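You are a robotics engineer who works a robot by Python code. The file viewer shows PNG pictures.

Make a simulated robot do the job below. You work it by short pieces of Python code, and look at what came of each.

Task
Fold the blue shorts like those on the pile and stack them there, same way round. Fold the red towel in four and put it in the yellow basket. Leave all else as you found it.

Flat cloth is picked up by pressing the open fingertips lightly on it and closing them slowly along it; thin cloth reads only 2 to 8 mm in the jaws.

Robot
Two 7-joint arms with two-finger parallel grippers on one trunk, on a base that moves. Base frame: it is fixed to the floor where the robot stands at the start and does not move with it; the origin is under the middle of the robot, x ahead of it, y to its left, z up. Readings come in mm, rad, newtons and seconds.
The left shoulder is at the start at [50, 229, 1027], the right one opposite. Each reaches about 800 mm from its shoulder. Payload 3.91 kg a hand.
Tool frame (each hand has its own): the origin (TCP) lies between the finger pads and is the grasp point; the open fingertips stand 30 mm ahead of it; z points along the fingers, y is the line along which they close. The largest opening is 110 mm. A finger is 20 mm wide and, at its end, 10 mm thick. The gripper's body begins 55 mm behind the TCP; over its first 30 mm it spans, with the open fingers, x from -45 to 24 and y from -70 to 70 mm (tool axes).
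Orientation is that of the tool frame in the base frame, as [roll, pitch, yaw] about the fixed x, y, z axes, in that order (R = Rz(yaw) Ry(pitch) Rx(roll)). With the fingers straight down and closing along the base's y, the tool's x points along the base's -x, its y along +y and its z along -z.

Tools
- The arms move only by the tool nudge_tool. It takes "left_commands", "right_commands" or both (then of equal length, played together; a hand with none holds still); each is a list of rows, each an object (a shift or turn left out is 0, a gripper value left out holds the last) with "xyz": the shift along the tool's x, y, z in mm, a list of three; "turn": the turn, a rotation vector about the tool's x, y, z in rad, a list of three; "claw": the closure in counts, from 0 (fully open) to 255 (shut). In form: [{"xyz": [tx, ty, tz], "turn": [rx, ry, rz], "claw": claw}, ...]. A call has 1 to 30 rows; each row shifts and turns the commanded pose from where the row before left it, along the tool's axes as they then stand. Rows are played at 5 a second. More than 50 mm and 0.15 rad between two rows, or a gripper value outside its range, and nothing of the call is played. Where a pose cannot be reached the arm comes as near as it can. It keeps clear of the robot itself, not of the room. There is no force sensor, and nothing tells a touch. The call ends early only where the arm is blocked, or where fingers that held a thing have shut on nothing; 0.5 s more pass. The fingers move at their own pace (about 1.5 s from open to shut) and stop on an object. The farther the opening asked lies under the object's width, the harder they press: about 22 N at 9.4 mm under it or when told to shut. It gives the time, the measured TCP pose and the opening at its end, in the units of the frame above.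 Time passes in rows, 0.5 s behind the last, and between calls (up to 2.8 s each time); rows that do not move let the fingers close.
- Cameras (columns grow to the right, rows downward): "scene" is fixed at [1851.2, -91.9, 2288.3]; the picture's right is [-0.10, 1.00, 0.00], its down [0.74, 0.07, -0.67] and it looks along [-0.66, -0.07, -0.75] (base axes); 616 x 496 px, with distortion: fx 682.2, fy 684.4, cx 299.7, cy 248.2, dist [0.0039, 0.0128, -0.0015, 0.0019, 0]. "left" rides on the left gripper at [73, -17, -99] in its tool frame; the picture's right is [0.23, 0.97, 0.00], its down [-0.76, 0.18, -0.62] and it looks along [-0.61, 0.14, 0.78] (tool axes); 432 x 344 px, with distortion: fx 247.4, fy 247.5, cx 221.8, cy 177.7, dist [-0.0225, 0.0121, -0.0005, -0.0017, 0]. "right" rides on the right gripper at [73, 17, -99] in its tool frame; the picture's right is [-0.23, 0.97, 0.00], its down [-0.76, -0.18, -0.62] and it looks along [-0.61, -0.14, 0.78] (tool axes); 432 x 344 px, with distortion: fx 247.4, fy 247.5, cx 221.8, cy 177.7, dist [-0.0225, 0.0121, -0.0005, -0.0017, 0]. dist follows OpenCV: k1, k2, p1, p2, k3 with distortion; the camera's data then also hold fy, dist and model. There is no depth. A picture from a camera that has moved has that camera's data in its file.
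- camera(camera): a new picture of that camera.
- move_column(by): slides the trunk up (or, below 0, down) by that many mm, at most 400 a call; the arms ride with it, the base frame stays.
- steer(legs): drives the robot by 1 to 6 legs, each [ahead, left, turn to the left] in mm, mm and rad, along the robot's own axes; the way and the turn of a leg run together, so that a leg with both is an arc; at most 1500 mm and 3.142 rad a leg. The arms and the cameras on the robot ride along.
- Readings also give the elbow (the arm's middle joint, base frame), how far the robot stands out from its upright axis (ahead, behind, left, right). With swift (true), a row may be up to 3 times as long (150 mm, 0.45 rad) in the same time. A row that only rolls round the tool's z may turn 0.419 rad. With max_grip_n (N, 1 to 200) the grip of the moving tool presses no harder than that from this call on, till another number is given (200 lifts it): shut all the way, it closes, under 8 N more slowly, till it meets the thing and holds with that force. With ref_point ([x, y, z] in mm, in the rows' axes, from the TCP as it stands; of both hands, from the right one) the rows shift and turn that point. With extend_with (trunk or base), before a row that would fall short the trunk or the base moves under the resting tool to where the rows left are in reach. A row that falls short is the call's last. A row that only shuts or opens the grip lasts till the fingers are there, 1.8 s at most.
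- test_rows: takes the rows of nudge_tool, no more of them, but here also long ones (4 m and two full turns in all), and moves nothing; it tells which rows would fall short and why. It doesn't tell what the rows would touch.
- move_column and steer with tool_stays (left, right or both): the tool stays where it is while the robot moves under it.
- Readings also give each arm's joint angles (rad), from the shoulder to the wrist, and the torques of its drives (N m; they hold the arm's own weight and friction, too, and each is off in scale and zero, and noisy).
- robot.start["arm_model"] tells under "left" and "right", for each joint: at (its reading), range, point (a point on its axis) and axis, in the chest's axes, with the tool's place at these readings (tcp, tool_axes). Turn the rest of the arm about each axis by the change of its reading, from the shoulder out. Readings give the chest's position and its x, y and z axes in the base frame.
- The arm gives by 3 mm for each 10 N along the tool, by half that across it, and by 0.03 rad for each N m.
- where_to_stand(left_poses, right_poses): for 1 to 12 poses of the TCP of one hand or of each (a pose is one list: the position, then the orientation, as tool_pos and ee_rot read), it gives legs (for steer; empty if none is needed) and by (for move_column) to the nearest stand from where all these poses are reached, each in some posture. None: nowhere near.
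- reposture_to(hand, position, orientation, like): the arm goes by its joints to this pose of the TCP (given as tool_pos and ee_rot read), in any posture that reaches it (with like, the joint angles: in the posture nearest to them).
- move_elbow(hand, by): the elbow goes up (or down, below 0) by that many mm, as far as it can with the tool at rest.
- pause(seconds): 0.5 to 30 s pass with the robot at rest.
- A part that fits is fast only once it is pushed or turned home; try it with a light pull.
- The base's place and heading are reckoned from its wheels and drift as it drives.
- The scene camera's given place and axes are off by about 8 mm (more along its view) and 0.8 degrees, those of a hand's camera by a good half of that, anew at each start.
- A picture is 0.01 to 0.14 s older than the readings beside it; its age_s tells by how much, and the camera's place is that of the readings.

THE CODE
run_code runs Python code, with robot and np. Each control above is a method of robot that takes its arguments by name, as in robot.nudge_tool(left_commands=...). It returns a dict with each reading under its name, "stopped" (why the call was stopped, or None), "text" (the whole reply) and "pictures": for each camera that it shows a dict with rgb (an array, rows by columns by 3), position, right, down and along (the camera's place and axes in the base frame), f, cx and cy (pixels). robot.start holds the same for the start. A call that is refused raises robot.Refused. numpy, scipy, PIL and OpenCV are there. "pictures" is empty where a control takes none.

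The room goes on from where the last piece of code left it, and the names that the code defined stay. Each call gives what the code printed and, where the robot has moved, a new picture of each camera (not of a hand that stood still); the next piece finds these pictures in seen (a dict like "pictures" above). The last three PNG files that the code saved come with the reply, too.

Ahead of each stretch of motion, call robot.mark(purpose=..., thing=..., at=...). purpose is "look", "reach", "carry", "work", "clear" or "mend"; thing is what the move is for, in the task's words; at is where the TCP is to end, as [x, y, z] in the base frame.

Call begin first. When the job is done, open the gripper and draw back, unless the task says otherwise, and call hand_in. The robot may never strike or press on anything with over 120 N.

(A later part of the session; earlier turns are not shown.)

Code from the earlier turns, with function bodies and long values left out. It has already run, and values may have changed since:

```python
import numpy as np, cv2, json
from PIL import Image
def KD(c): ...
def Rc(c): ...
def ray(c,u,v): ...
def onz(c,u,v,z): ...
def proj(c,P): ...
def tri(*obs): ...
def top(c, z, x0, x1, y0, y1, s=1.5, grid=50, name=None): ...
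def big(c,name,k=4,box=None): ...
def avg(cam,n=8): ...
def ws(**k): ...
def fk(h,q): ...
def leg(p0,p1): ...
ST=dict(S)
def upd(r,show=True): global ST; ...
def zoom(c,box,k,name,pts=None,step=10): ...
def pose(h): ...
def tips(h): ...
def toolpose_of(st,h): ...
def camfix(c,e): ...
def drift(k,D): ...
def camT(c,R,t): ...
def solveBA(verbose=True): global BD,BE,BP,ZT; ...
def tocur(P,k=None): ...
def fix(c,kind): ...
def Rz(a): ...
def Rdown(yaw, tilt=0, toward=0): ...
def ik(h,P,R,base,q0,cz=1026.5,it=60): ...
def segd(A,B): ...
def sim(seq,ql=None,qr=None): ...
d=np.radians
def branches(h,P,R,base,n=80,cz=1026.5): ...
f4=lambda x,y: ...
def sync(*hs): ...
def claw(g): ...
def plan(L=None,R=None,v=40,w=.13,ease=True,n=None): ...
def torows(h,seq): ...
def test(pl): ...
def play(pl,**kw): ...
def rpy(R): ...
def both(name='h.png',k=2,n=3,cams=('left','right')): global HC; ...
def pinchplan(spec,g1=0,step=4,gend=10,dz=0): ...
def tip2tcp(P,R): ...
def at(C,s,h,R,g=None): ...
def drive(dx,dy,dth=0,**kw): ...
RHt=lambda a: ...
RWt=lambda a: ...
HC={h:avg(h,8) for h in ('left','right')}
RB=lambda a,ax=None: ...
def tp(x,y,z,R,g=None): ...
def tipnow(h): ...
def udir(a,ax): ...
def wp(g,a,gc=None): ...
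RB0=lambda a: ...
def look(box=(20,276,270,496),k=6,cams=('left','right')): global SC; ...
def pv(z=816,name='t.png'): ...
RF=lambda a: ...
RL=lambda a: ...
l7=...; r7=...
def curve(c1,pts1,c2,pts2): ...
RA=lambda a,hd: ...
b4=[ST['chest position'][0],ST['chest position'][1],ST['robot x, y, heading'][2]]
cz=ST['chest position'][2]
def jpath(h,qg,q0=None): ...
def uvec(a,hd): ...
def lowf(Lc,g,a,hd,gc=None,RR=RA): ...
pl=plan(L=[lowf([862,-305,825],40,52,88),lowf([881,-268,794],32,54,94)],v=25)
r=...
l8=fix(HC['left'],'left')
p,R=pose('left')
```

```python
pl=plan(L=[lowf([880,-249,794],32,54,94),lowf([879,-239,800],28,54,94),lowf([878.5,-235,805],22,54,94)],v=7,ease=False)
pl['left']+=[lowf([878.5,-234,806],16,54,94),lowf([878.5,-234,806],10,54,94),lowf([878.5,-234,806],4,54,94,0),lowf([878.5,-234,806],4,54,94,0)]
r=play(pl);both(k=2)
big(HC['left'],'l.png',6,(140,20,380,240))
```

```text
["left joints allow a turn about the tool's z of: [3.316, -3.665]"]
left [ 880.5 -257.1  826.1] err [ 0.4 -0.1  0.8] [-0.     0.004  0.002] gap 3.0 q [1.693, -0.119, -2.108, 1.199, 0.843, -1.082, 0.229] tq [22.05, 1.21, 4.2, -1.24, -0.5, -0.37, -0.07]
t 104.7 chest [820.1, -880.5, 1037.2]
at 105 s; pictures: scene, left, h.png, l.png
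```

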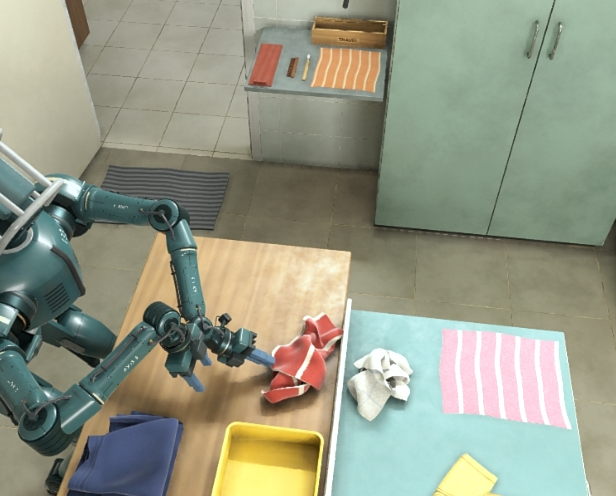

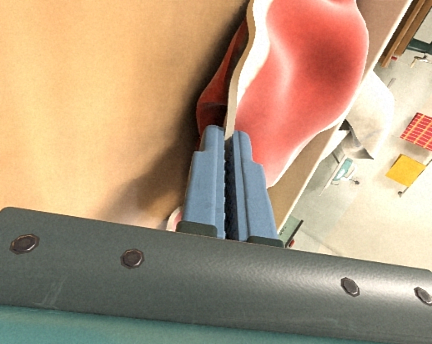

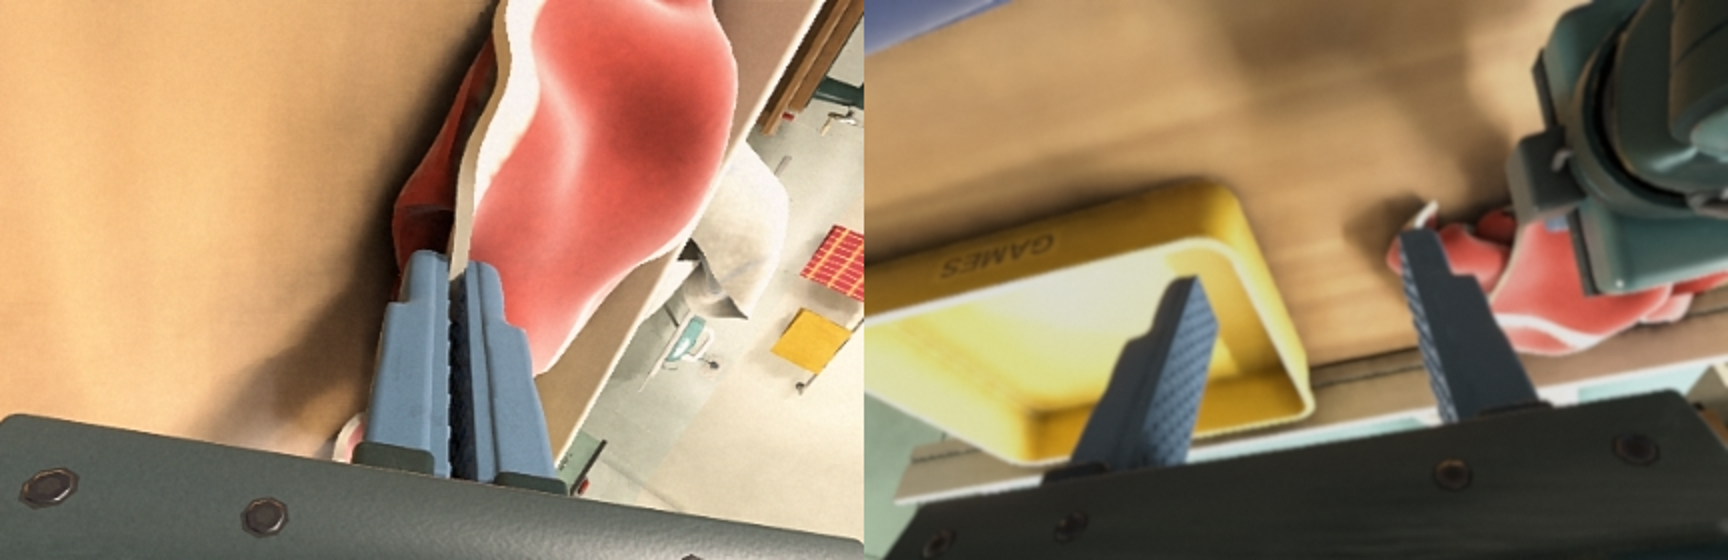

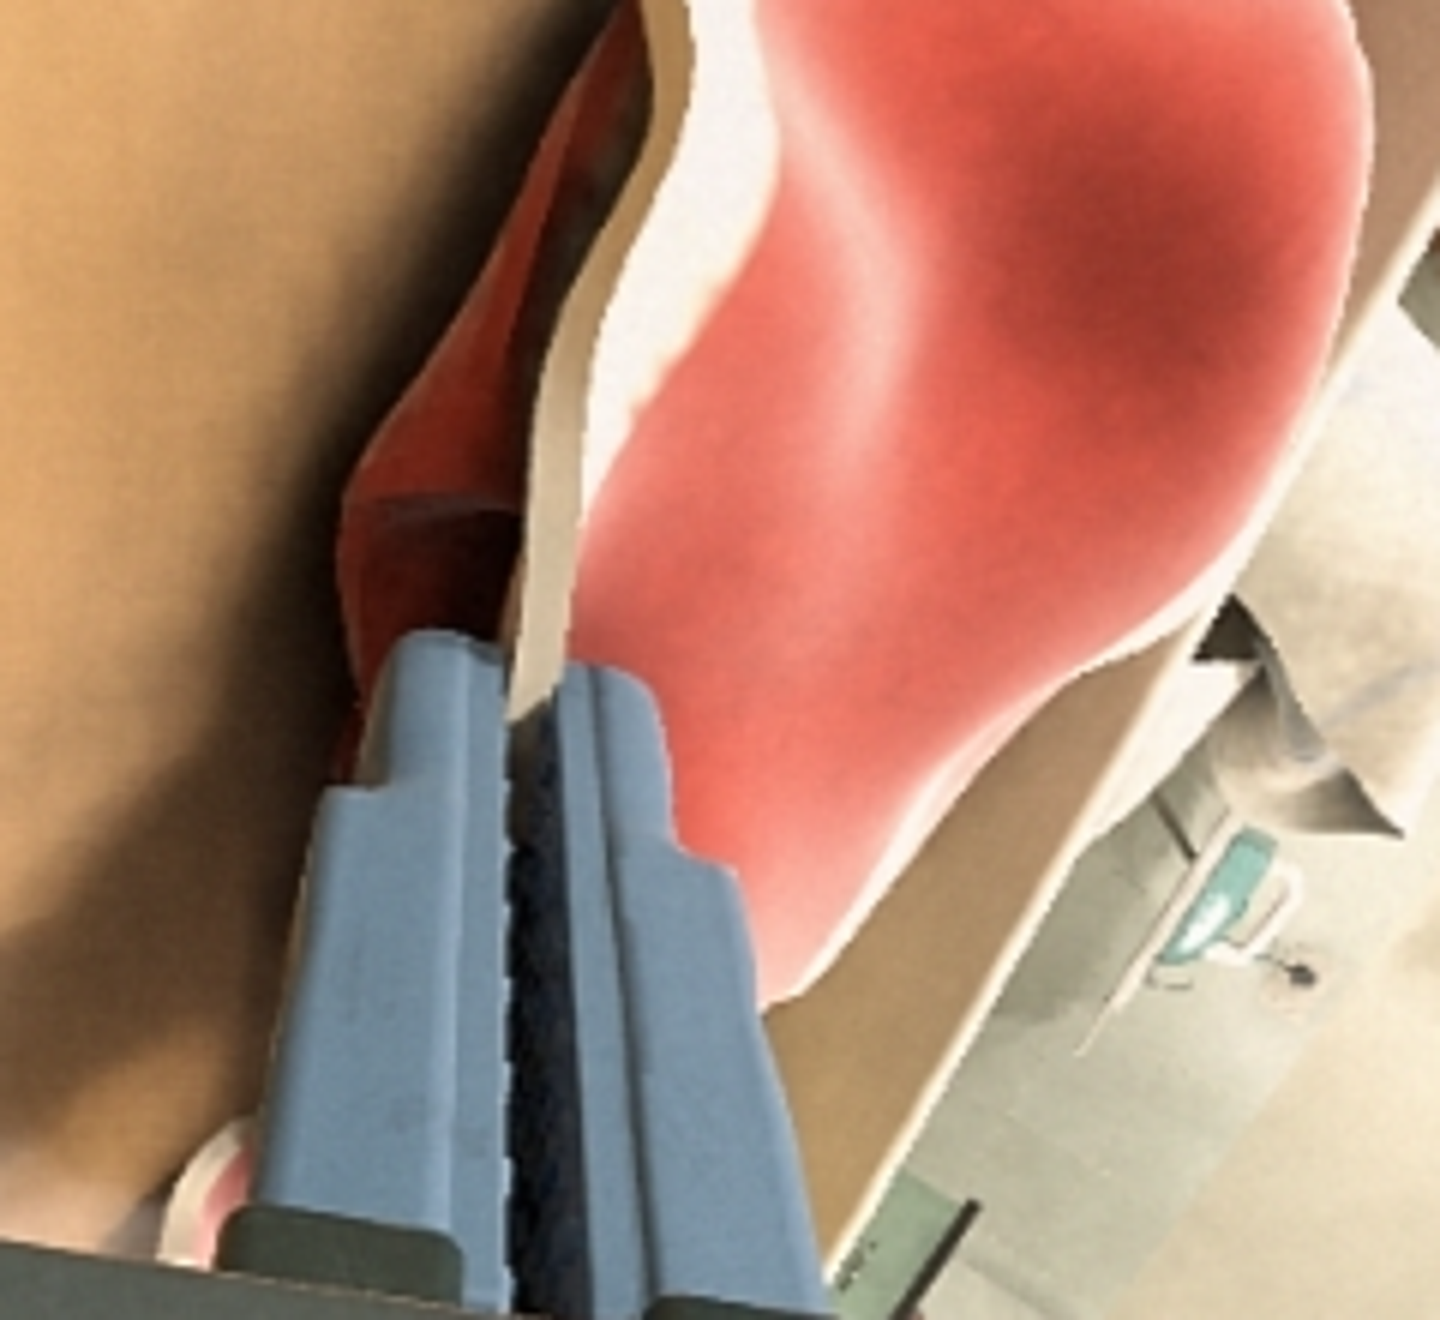

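```python
RR=lambda a,hd:Rdown(d(hd+180),d(a),d(hd))   # right hand: camera underneath/behind, closing across the heading
robot.mark(purpose='reach',thing='red towel',at=[965,-245,820])
pl=plan(L=[tp(862,-230,835,RA(52,80)),tp(828,-224,862,RA(50,64))],R=[tp(1005,-335,905,RR(26,94),48),tp(978,-285,845,RR(36,100),36)],v=25)
r=test(pl)
if 'every row' in r['text']:
    r=play(pl);both(k=2,n=5);SC=avg('scene',5)
    zoom(HC['right'],(130,40,330,210),8,'r.png');zoom(SC,(222,305,352,425),11,'z.png',step=5)
```

```text
7 rows; test: every row is in reach
["left joints allow a turn about the tool's z of: [3.142, -4.712]", "right joints allow a turn about the tool's z of: [3.316, -4.189]"]
left [ 817.8 -244.4  882.7] err [-0.1  0.3  1.4] [0.008 0.001 0.   ] gap 3.0 q [1.885, 0.257, -2.147, 1.447, 1.049, -0.545, -0.349] tq [22.16, 0.15, 4.89, -2.07, -0.48, -0.03, -0.03]
right [ 981.4 -302.7  869.3] err [ 0.3 -0.3  0. ] [-0.001 -0.003 -0.002] gap 37.4 q [1.559, 0.742, -1.597, 1.754, 1.052, -1.143, 0.96] tq [13.7, 0.35, 7.12, 0.37, -0.49, 0.29, 0.02]
t 106.6 chest [820.1, -880.4, 1036.3]
at 107 s; pictures: scene, right, left, h.png, r.png, z.png
```

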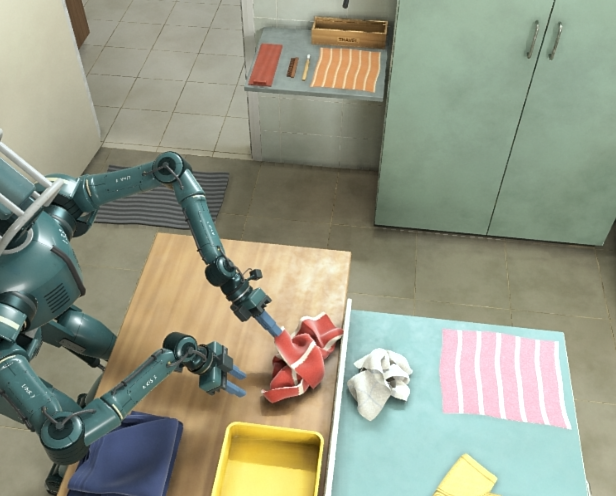

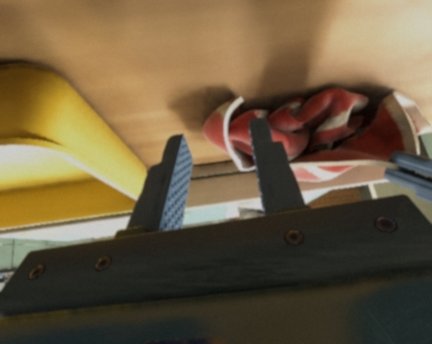

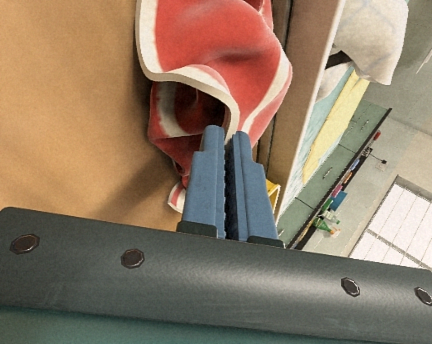

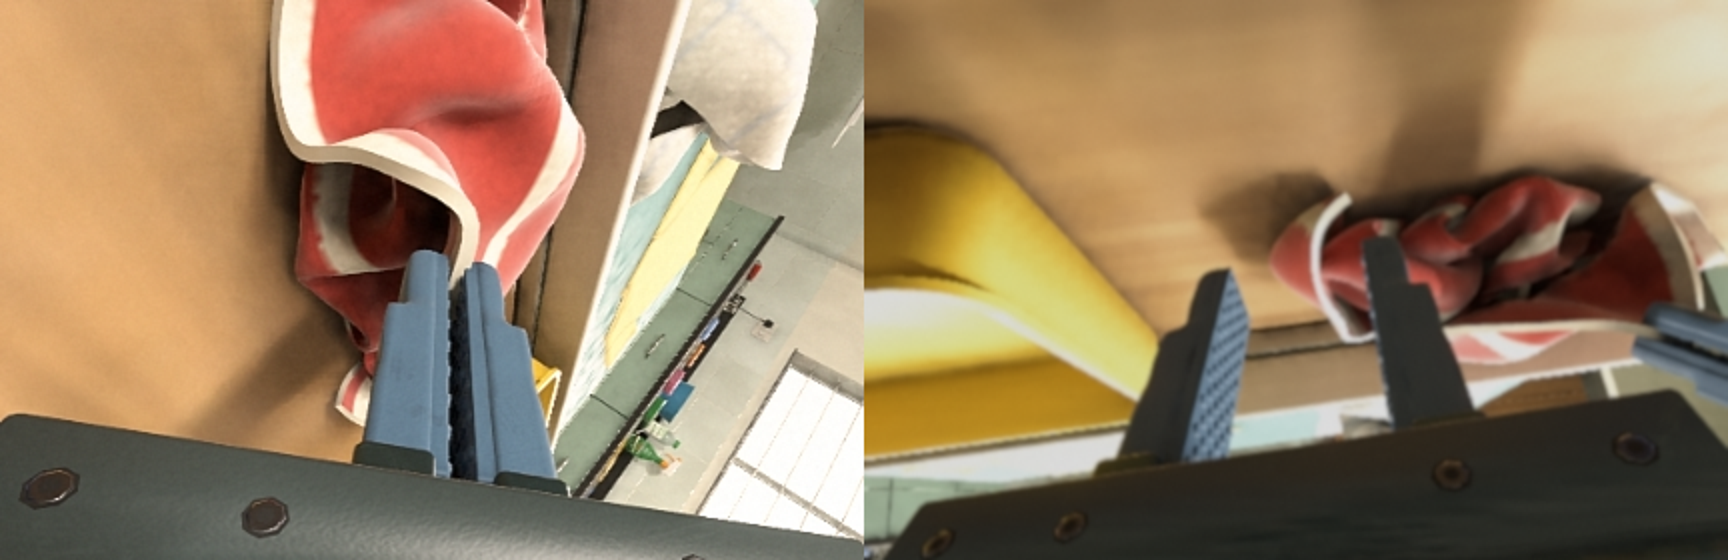

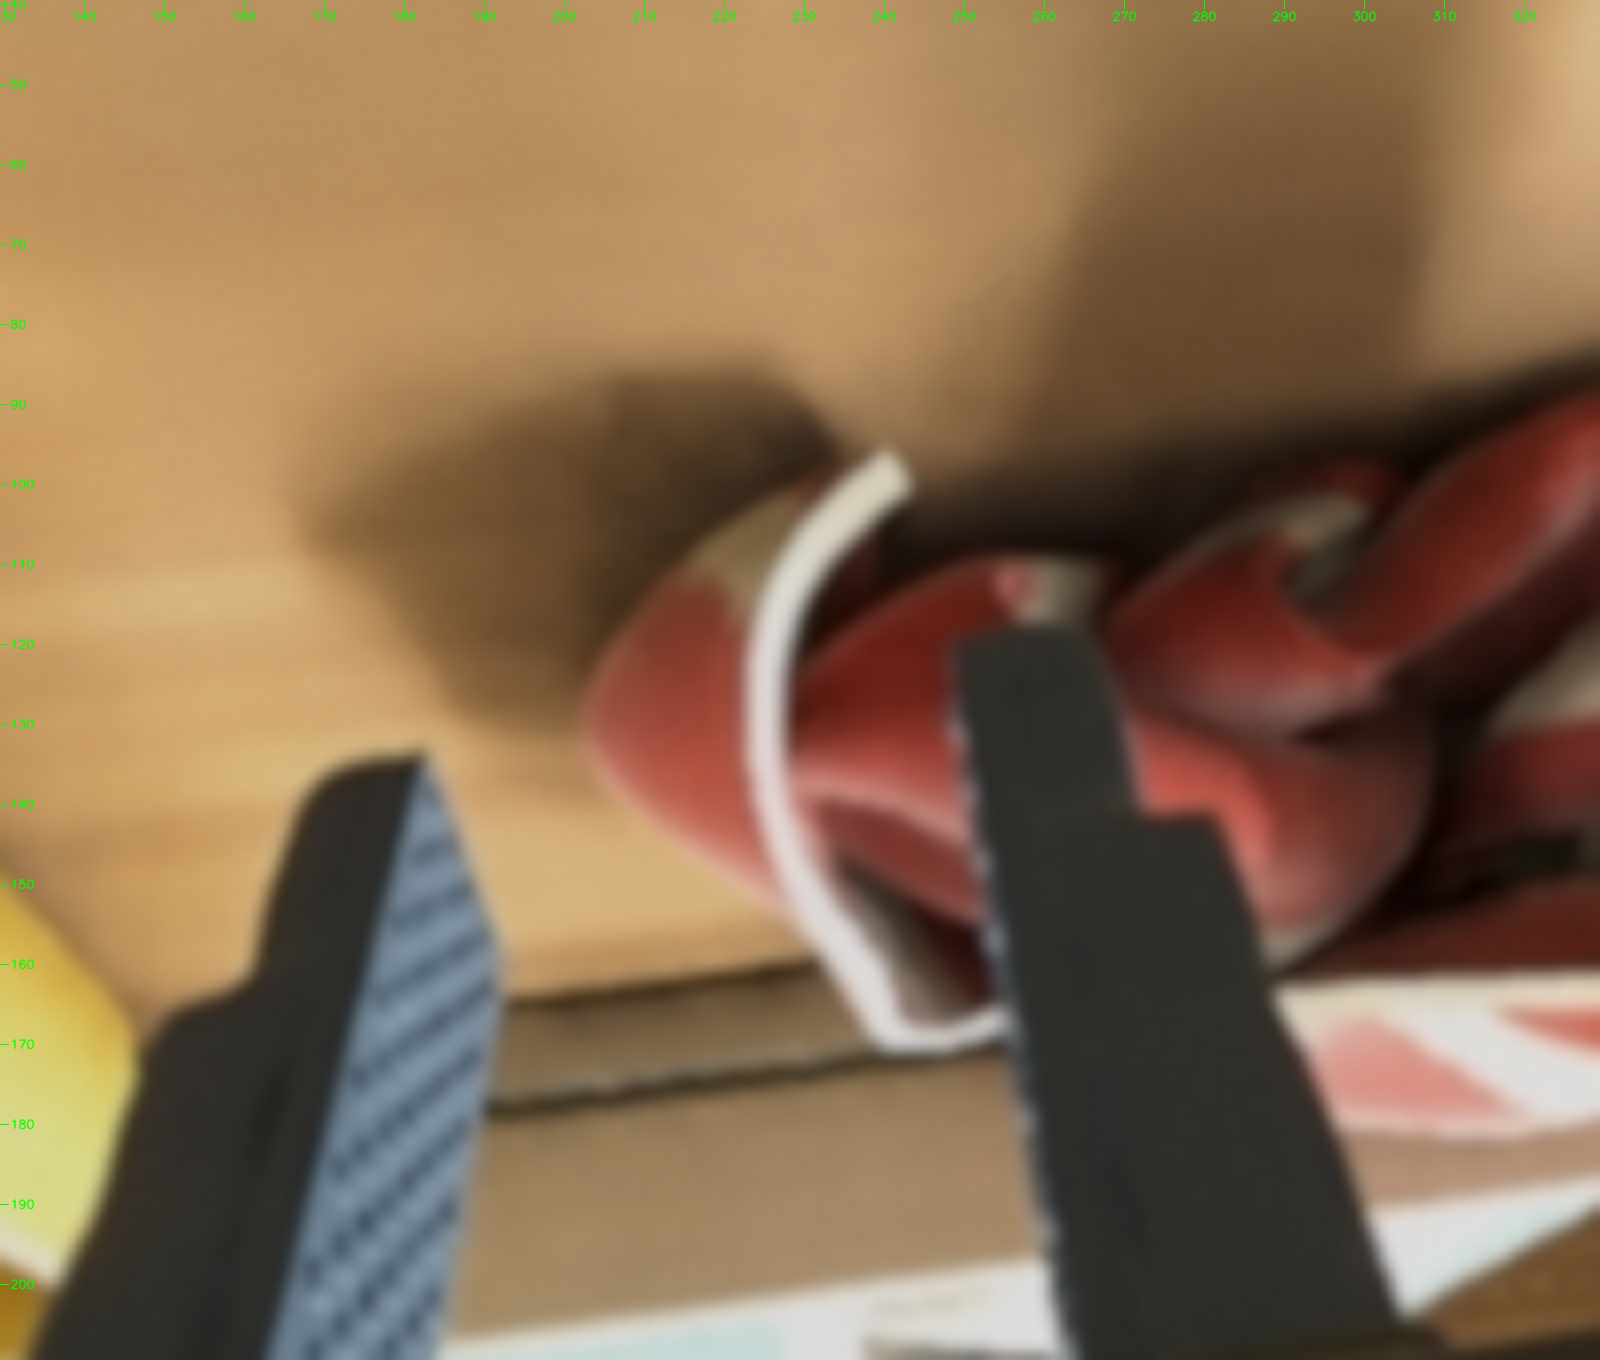

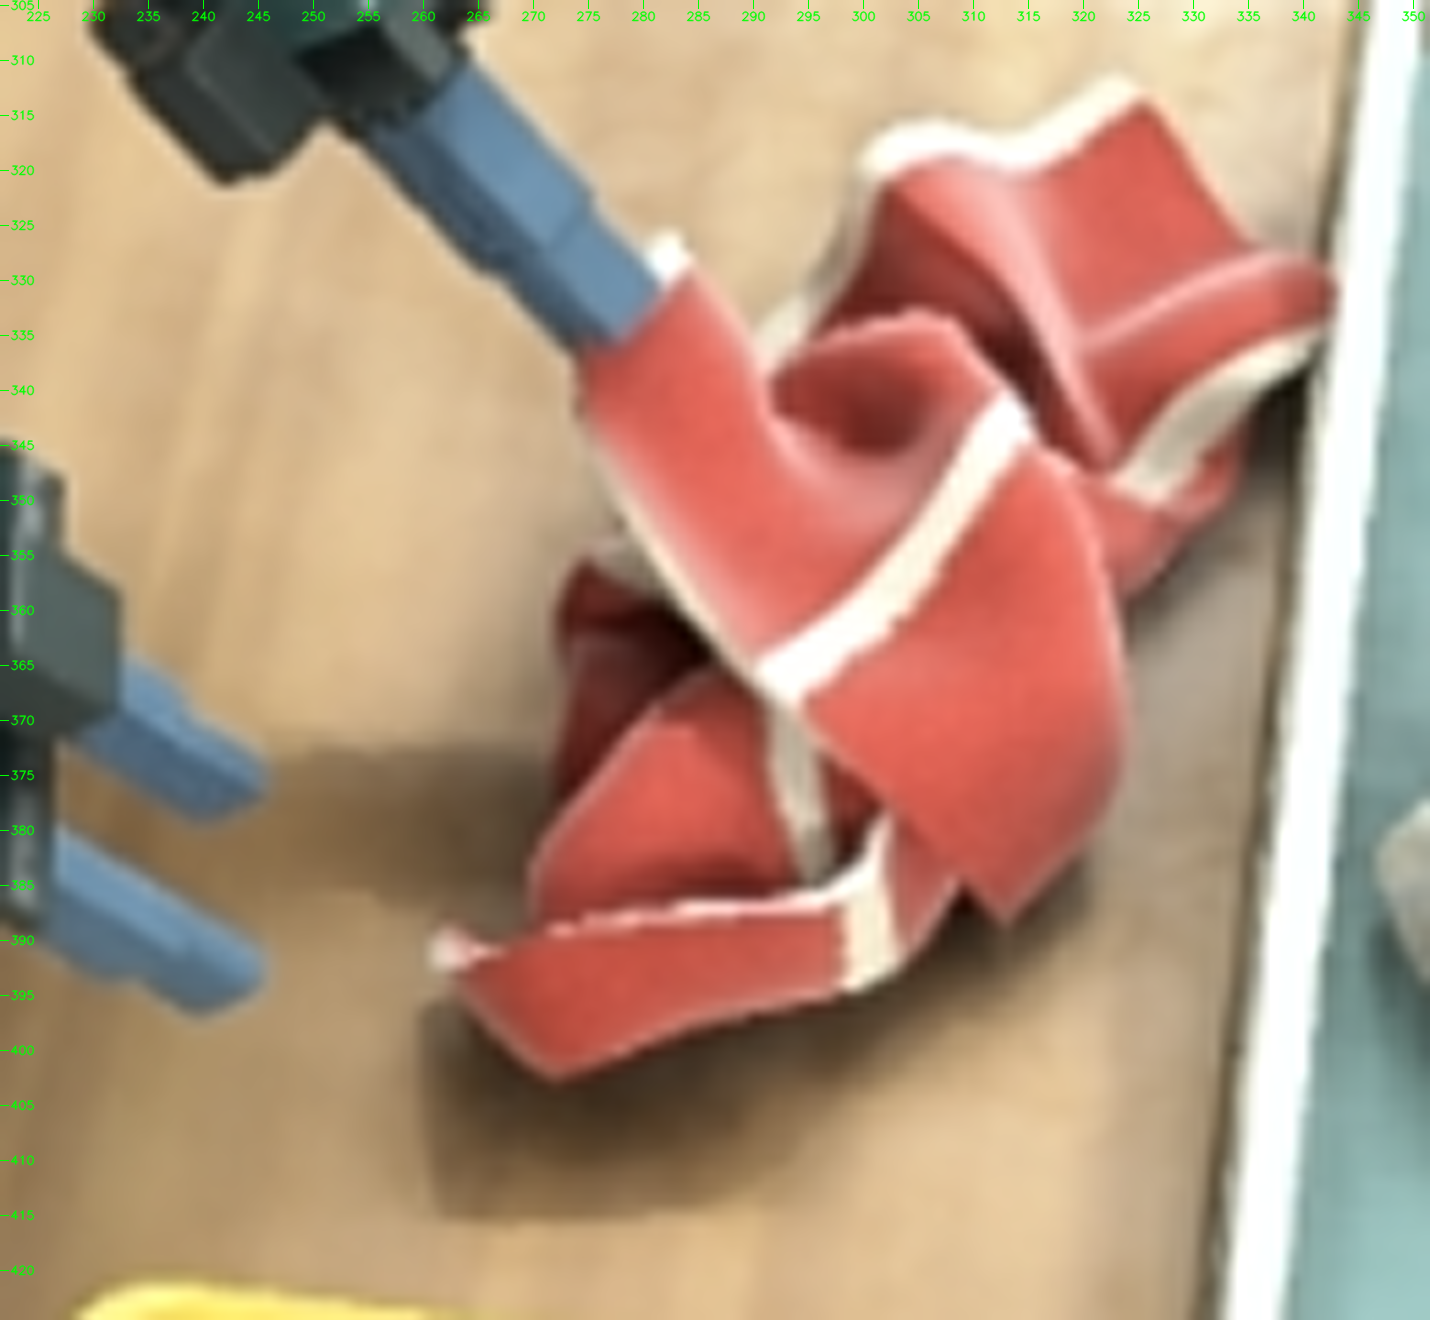

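```python
l9,r9,cs=fix(HC['left'],'left'),fix(HC['right'],'right'),fix(SC,'scene')
print('B',tri((r9,241.5,98),(cs,262,390.5),(l9,167.5,204)),tri((r9,241.5,98),(l9,167.5,204)))
print('edge');curve(r9,[(236,102),(230,108),(226,117),(225,128),(226,140)],l8,[(193,205),(195,215),(201,227),(212,233),(228,231),(243,222),(254,213)])
print('cone -y side');curve(l8,[(217,182),(216,192),(218,205),(221,220)],r9,[(262,108),(254,109),(245,112),(237,117),(230,123),(224,130)])
print('cone ridge',tri((l8,221,224),(l7,249,163)),tri((l8,223,192),(l7,246,141)))
print('bulge',tri((r9,202.5,130),(cs,272,402)))
```

```text
B (array([ 956.09697932, -247.90247806,  793.47705068]), [1.8, 2.1, 2.0]) (array([ 955.25392933, -249.93473528,  794.80918062]), [1.1, 1.1])
edge
(236, 102) [ 958.1 -238.7  789.5] 0.0
(230, 108) [ 964.1 -239.8  795.2] 0.0
(226, 117) [ 968.6 -240.2  803.3] 0.1
(225, 128) [ 970.5 -236.8  811.4] 0.1
(226, 140) [ 970.4 -227.   817.9] 0.0
cone -y side
(217, 182) [ 956.5 -193.5  780.5] 0.0
(216, 192) [ 959.6 -203.1  787.4] 0.0
(218, 205) [ 966.8 -208.5  796.1] 0.0
(221, 220) [ 970.2 -219.6  806.5] 1.8
cone ridge (array([ 969.23532478, -222.23768394,  811.21843906]), [0.9, 0.9]) (array([ 927.11409555, -239.47327294,  809.12390765]), [1.2, 1.2])
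bulge (array([ 989.51048195, -215.28339309,  799.8943744 ]), [0.3, 0.3])
at 107 s; pictures: none, as the robot has not moved
```

```python
print('kink',tri((r9,256.5,113),(l8,221.5,189),(l7,246.5,140.5)),tri((r9,256.5,113),(l8,221.5,189)))
print('cone bottom',tri((r9,255,109),(l8,217,182),(l7,247,136)))
print('end edge',tri((l8,204,192),(l7,240,142.5)), onz(l8,204,192,784).round(1),onz(l8,215,186,784).round(1))
RBg=RR(44,92);tipB=np.array([965,-231,790.]);g=38
def padpts(tip,R,g): return np.array([tip+R@[x,s*g/2,z] for s in(-1,1) for x,z in((10,0),(-10,0),(-10,-25),(10,-25))])
def overlay(c,P,box,k):
    o=cv2.resize(c['rgb'][box[1]:box[3],box[0]:box[2]],None,fx=k,fy=k,interpolation=cv2.INTER_CUBIC)
    uv=((proj(c,P)-box[:2]+.5)*k).astype(np.int32)
    for i in range(0,len(P),4): cv2.polylines(o,[uv[i:i+4]],True,(0,255,0),1,cv2.LINE_AA)
    return o
P=padpts(tipB,RBg,g)
Image.fromarray(np.concatenate([overlay(r9,P,(190,70,290,170),6),overlay(l8,P,(160,150,260,250),6),overlay(l7,P,(195,100,295,200),6)],1)).save('o.png')
```

```text
kink (array([ 938.68180943, -223.78587753,  796.57849577]), [2.7, 3.9, 1.3]) (array([ 938.93390927, -222.82365445,  796.7856496 ]), [3.3, 3.3])
cone bottom (array([ 938.06533901, -217.81396527,  788.58926485]), [2.5, 3.3, 1.5])
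end edge (array([ 944.97891322, -229.59816834,  789.29767441]), [0.1, 0.1]) [ 953.7 -219.6  784. ] [ 955.1 -202.1  784. ]
at 107 s; pictures: o.png
```

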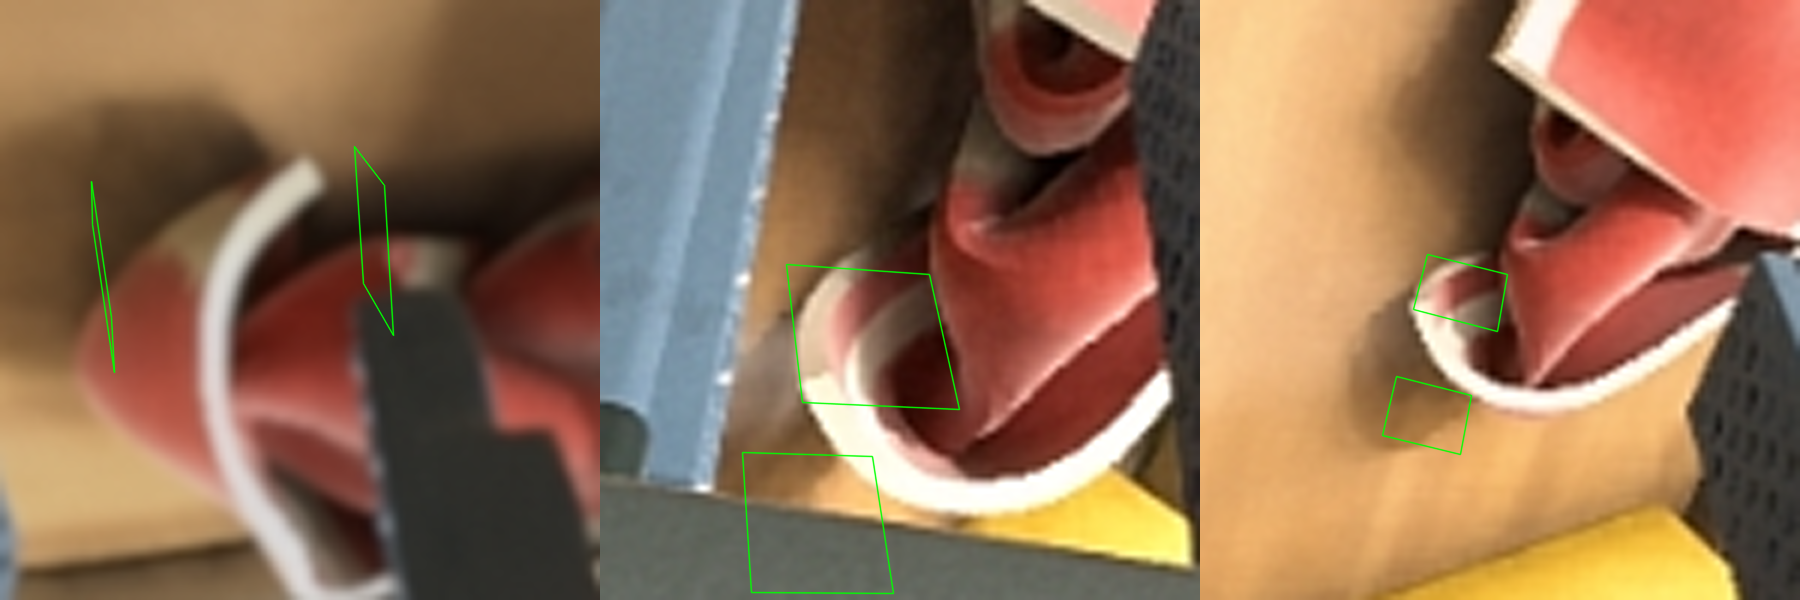

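```python
RBg=RR(44,98)
pl=plan(R=[tp(967,-256,812,RBg,40),tp(963,-232.5,790.5,RBg,40)],v=14)
r=test(pl)
if 'every row' in r['text']:
    r=play(pl);both(k=2,n=5);SC=avg('scene',5);print(tipnow('right'))
    zoom(HC['right'],(130,50,330,220),8,'r.png');zoom(SC,(222,305,352,425),11,'z.png',step=5)
```

```text
7 rows; test: every row is in reach
["right joints allow a turn about the tool's z of: [3.142, -4.712]"]
right [ 966.1 -252.4  812.5] err [0.2 0.7 0.4] [-0.004 -0.005  0.001] gap 40.3 q [1.433, 0.625, -1.648, 1.566, 0.792, -0.949, 1.079] tq [14.73, 0.08, 7.28, 0.68, -0.47, 0.34, -0.01]
t 108.4 chest [820.2, -880.1, 1037.0]
[ 963.3 -231.9  790.8]
at 108 s; pictures: scene, right, h.png, r.png, z.png
```

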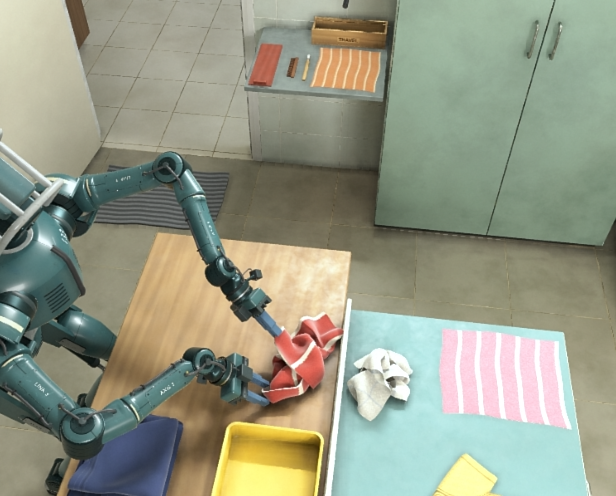

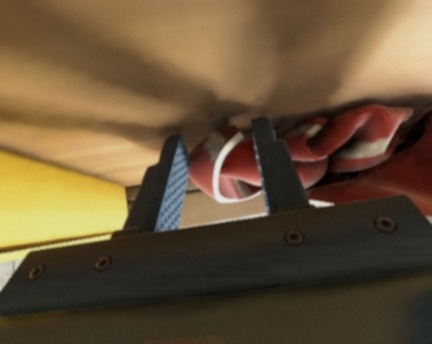

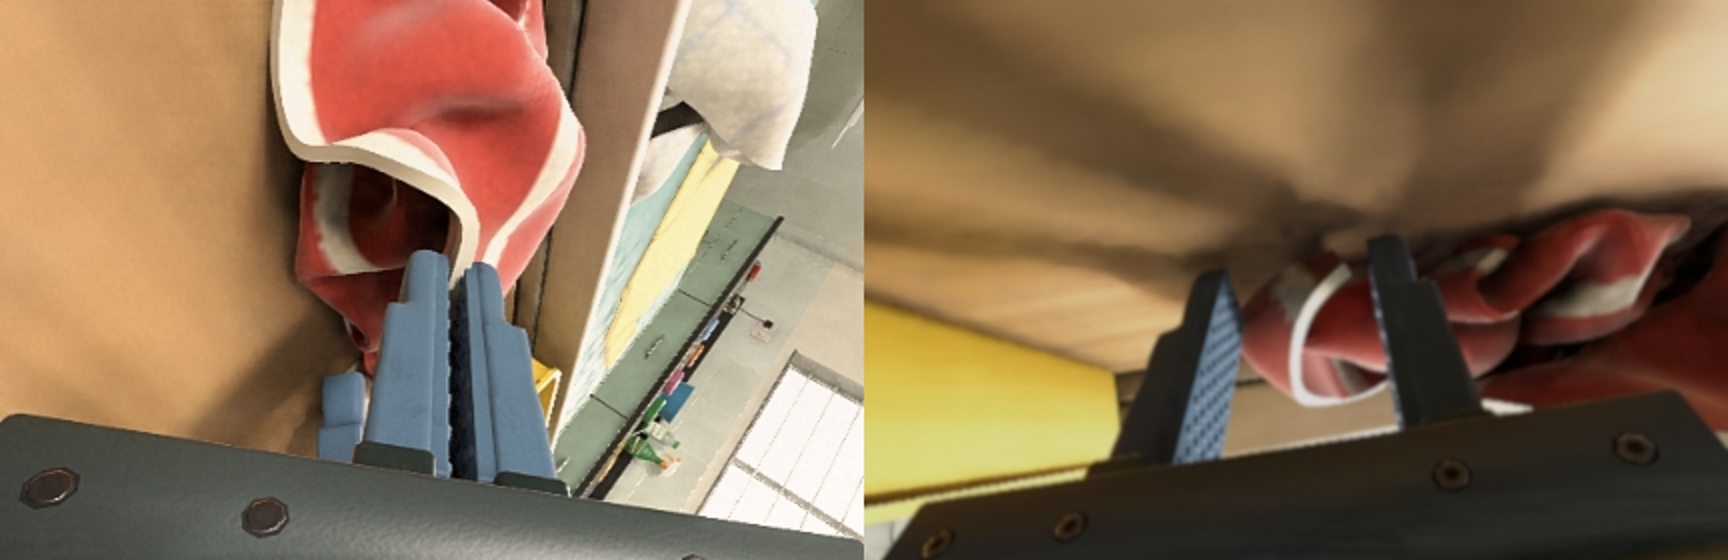

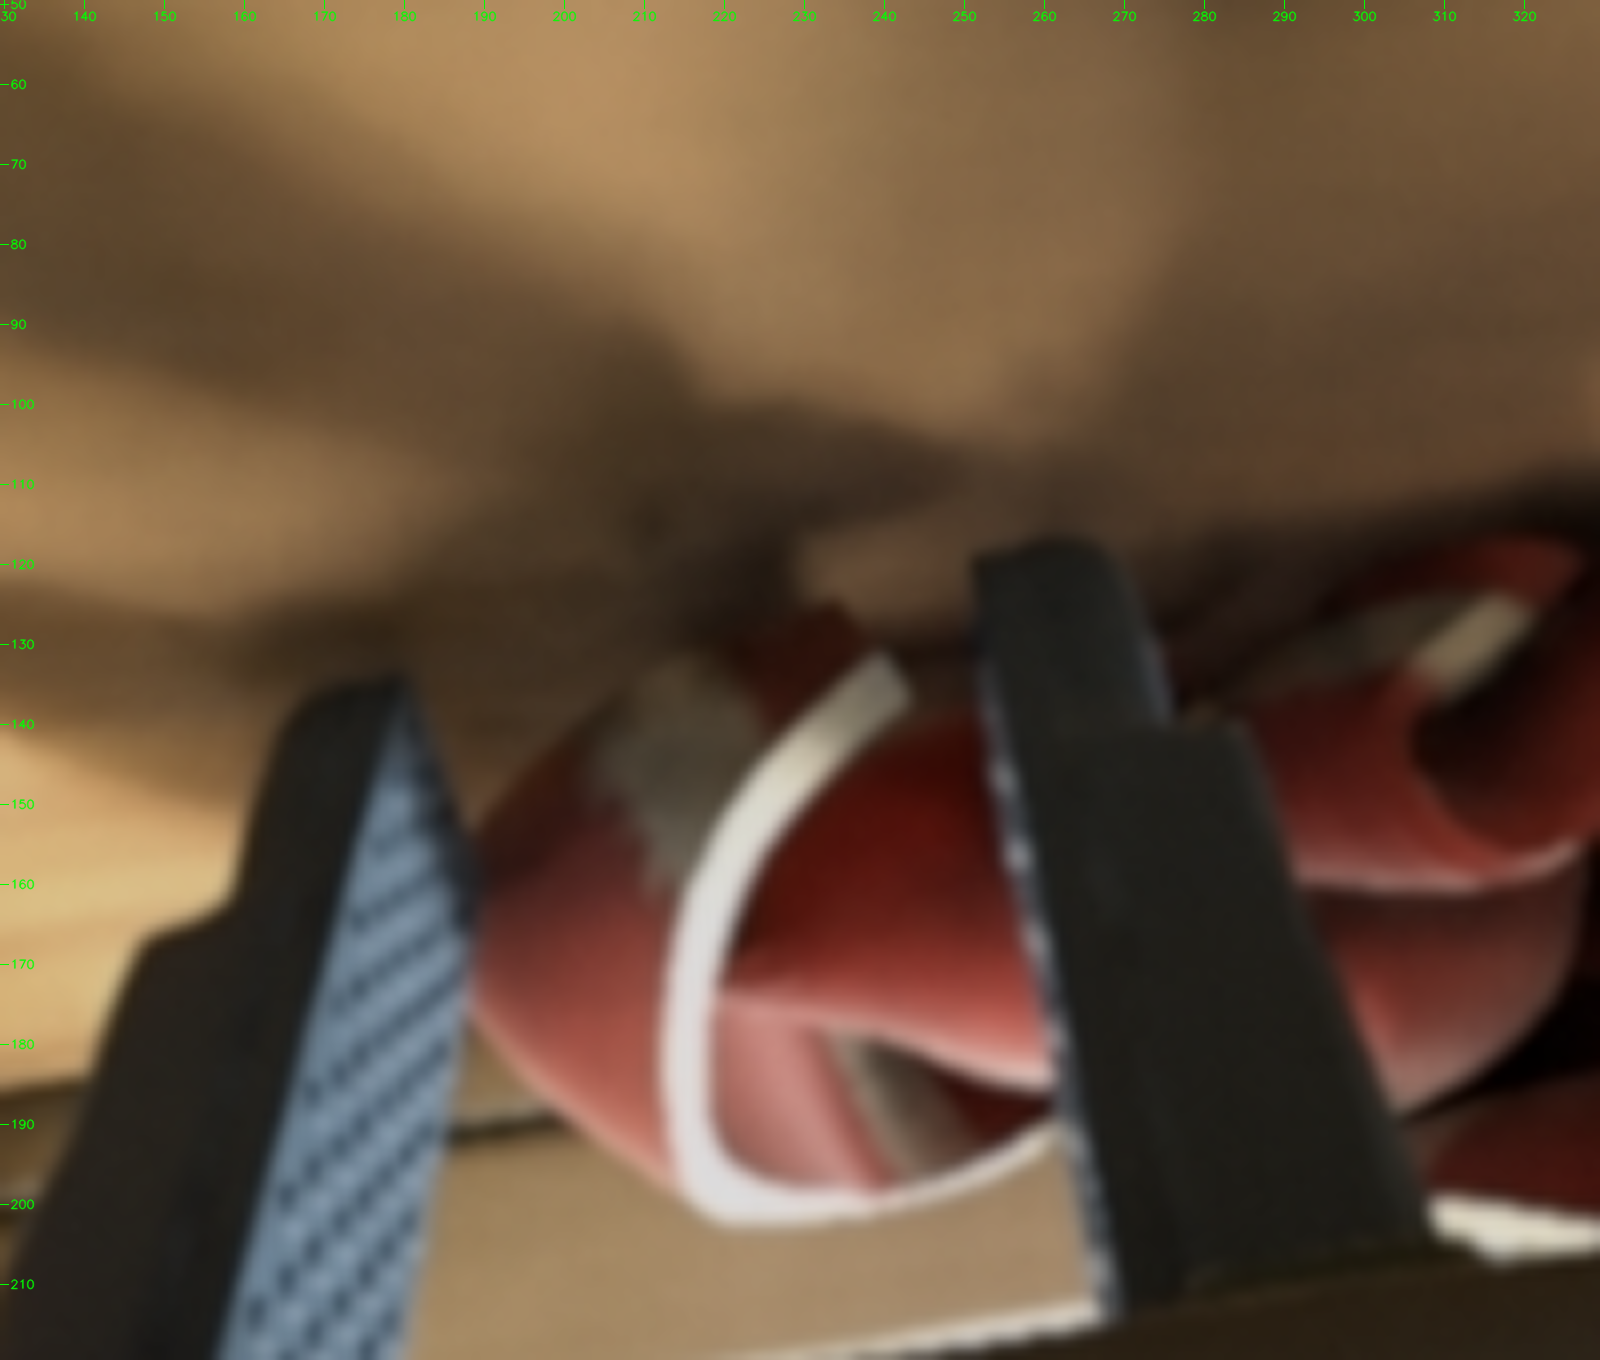

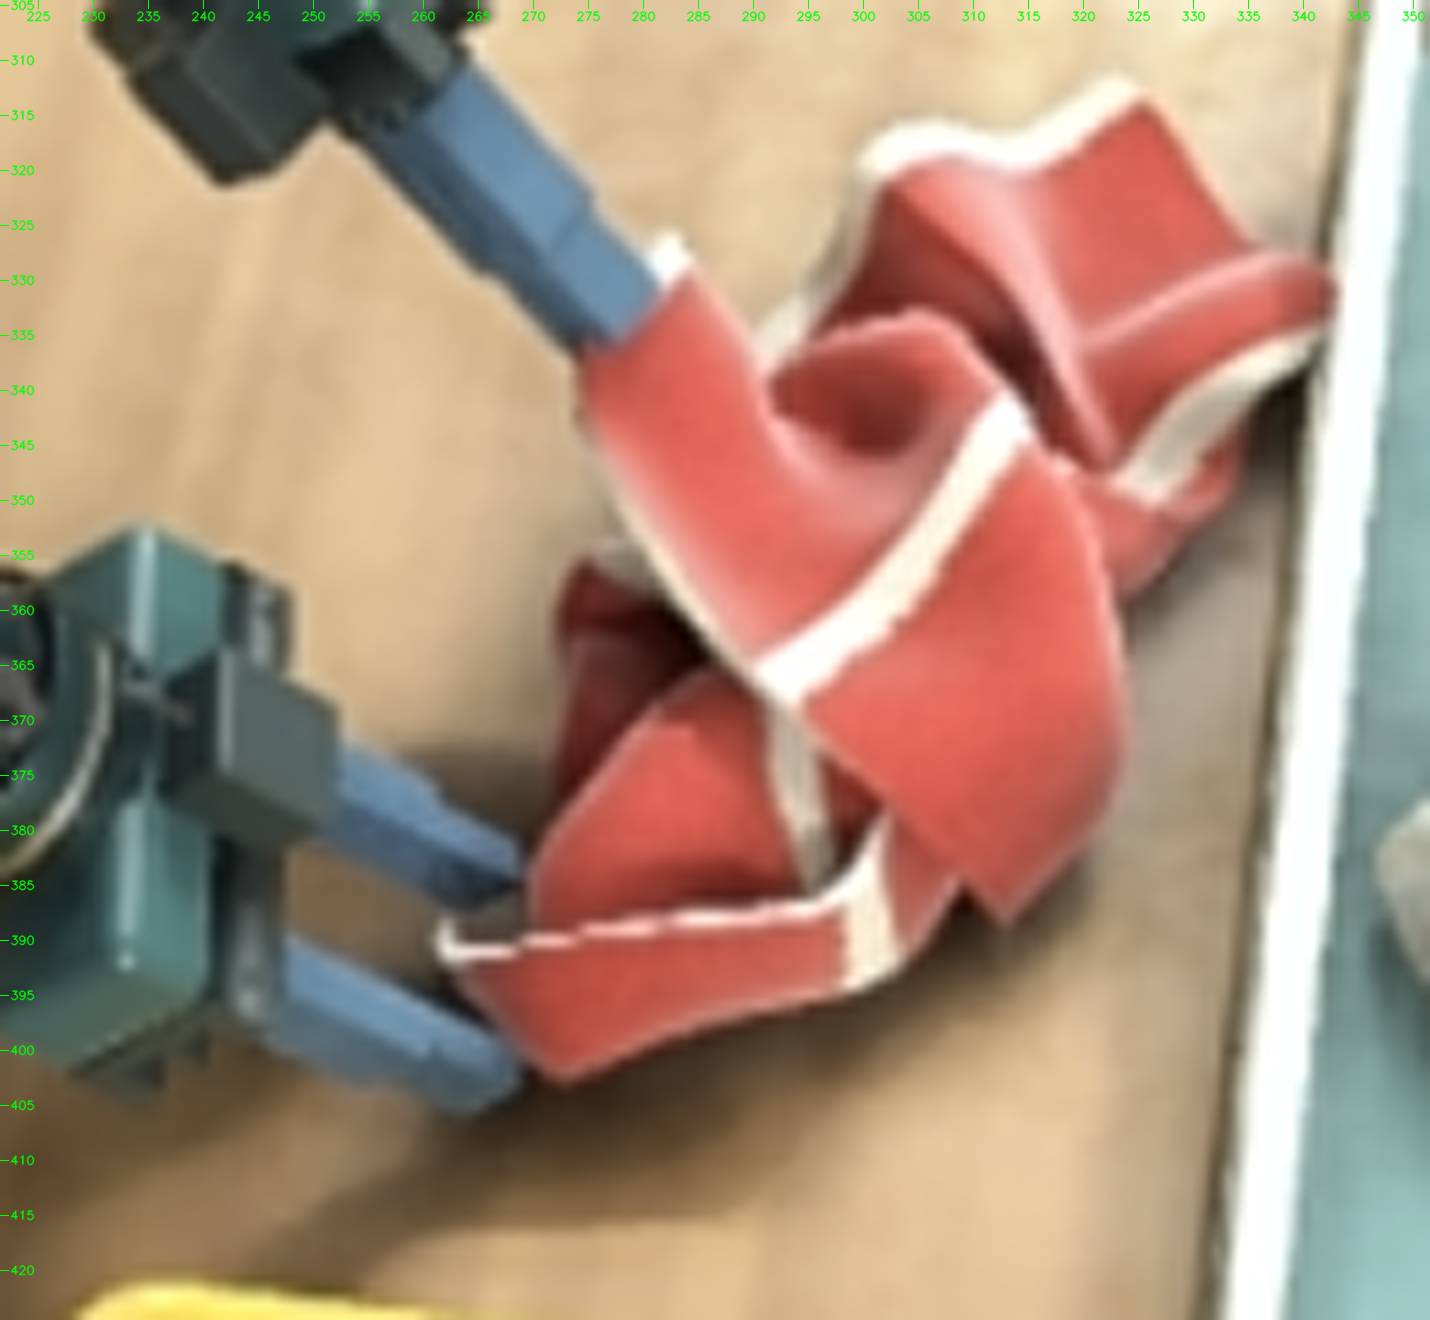

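```python
seq=[tp(963,-230.5,790.5,RBg,g) for g in (34,28,22,16,10,0,0)]
r=play({'right':seq});both(k=2,n=5);SC=avg('scene',5)
zoom(HC['right'],(130,50,330,220),7,'r.png');zoom(SC,(222,305,352,425),9,'z.png',step=5)
```

```text
["right joints allow a turn about the tool's z of: [3.142, -4.712]"]
right [ 965.7 -251.4  812.8] err [-0.2 -0.3  0.7] [ 0.005 -0.002  0.005] gap 7.0 q [1.429, 0.625, -1.648, 1.566, 0.778, -0.944, 1.086] tq [13.95, 0.65, 6.37, 0.54, -0.45, 0.12, 0.01]
t 120.1 chest [820.2, -880.2, 1037.0]
at 120 s; pictures: scene, right, h.png, r.png, z.png
```

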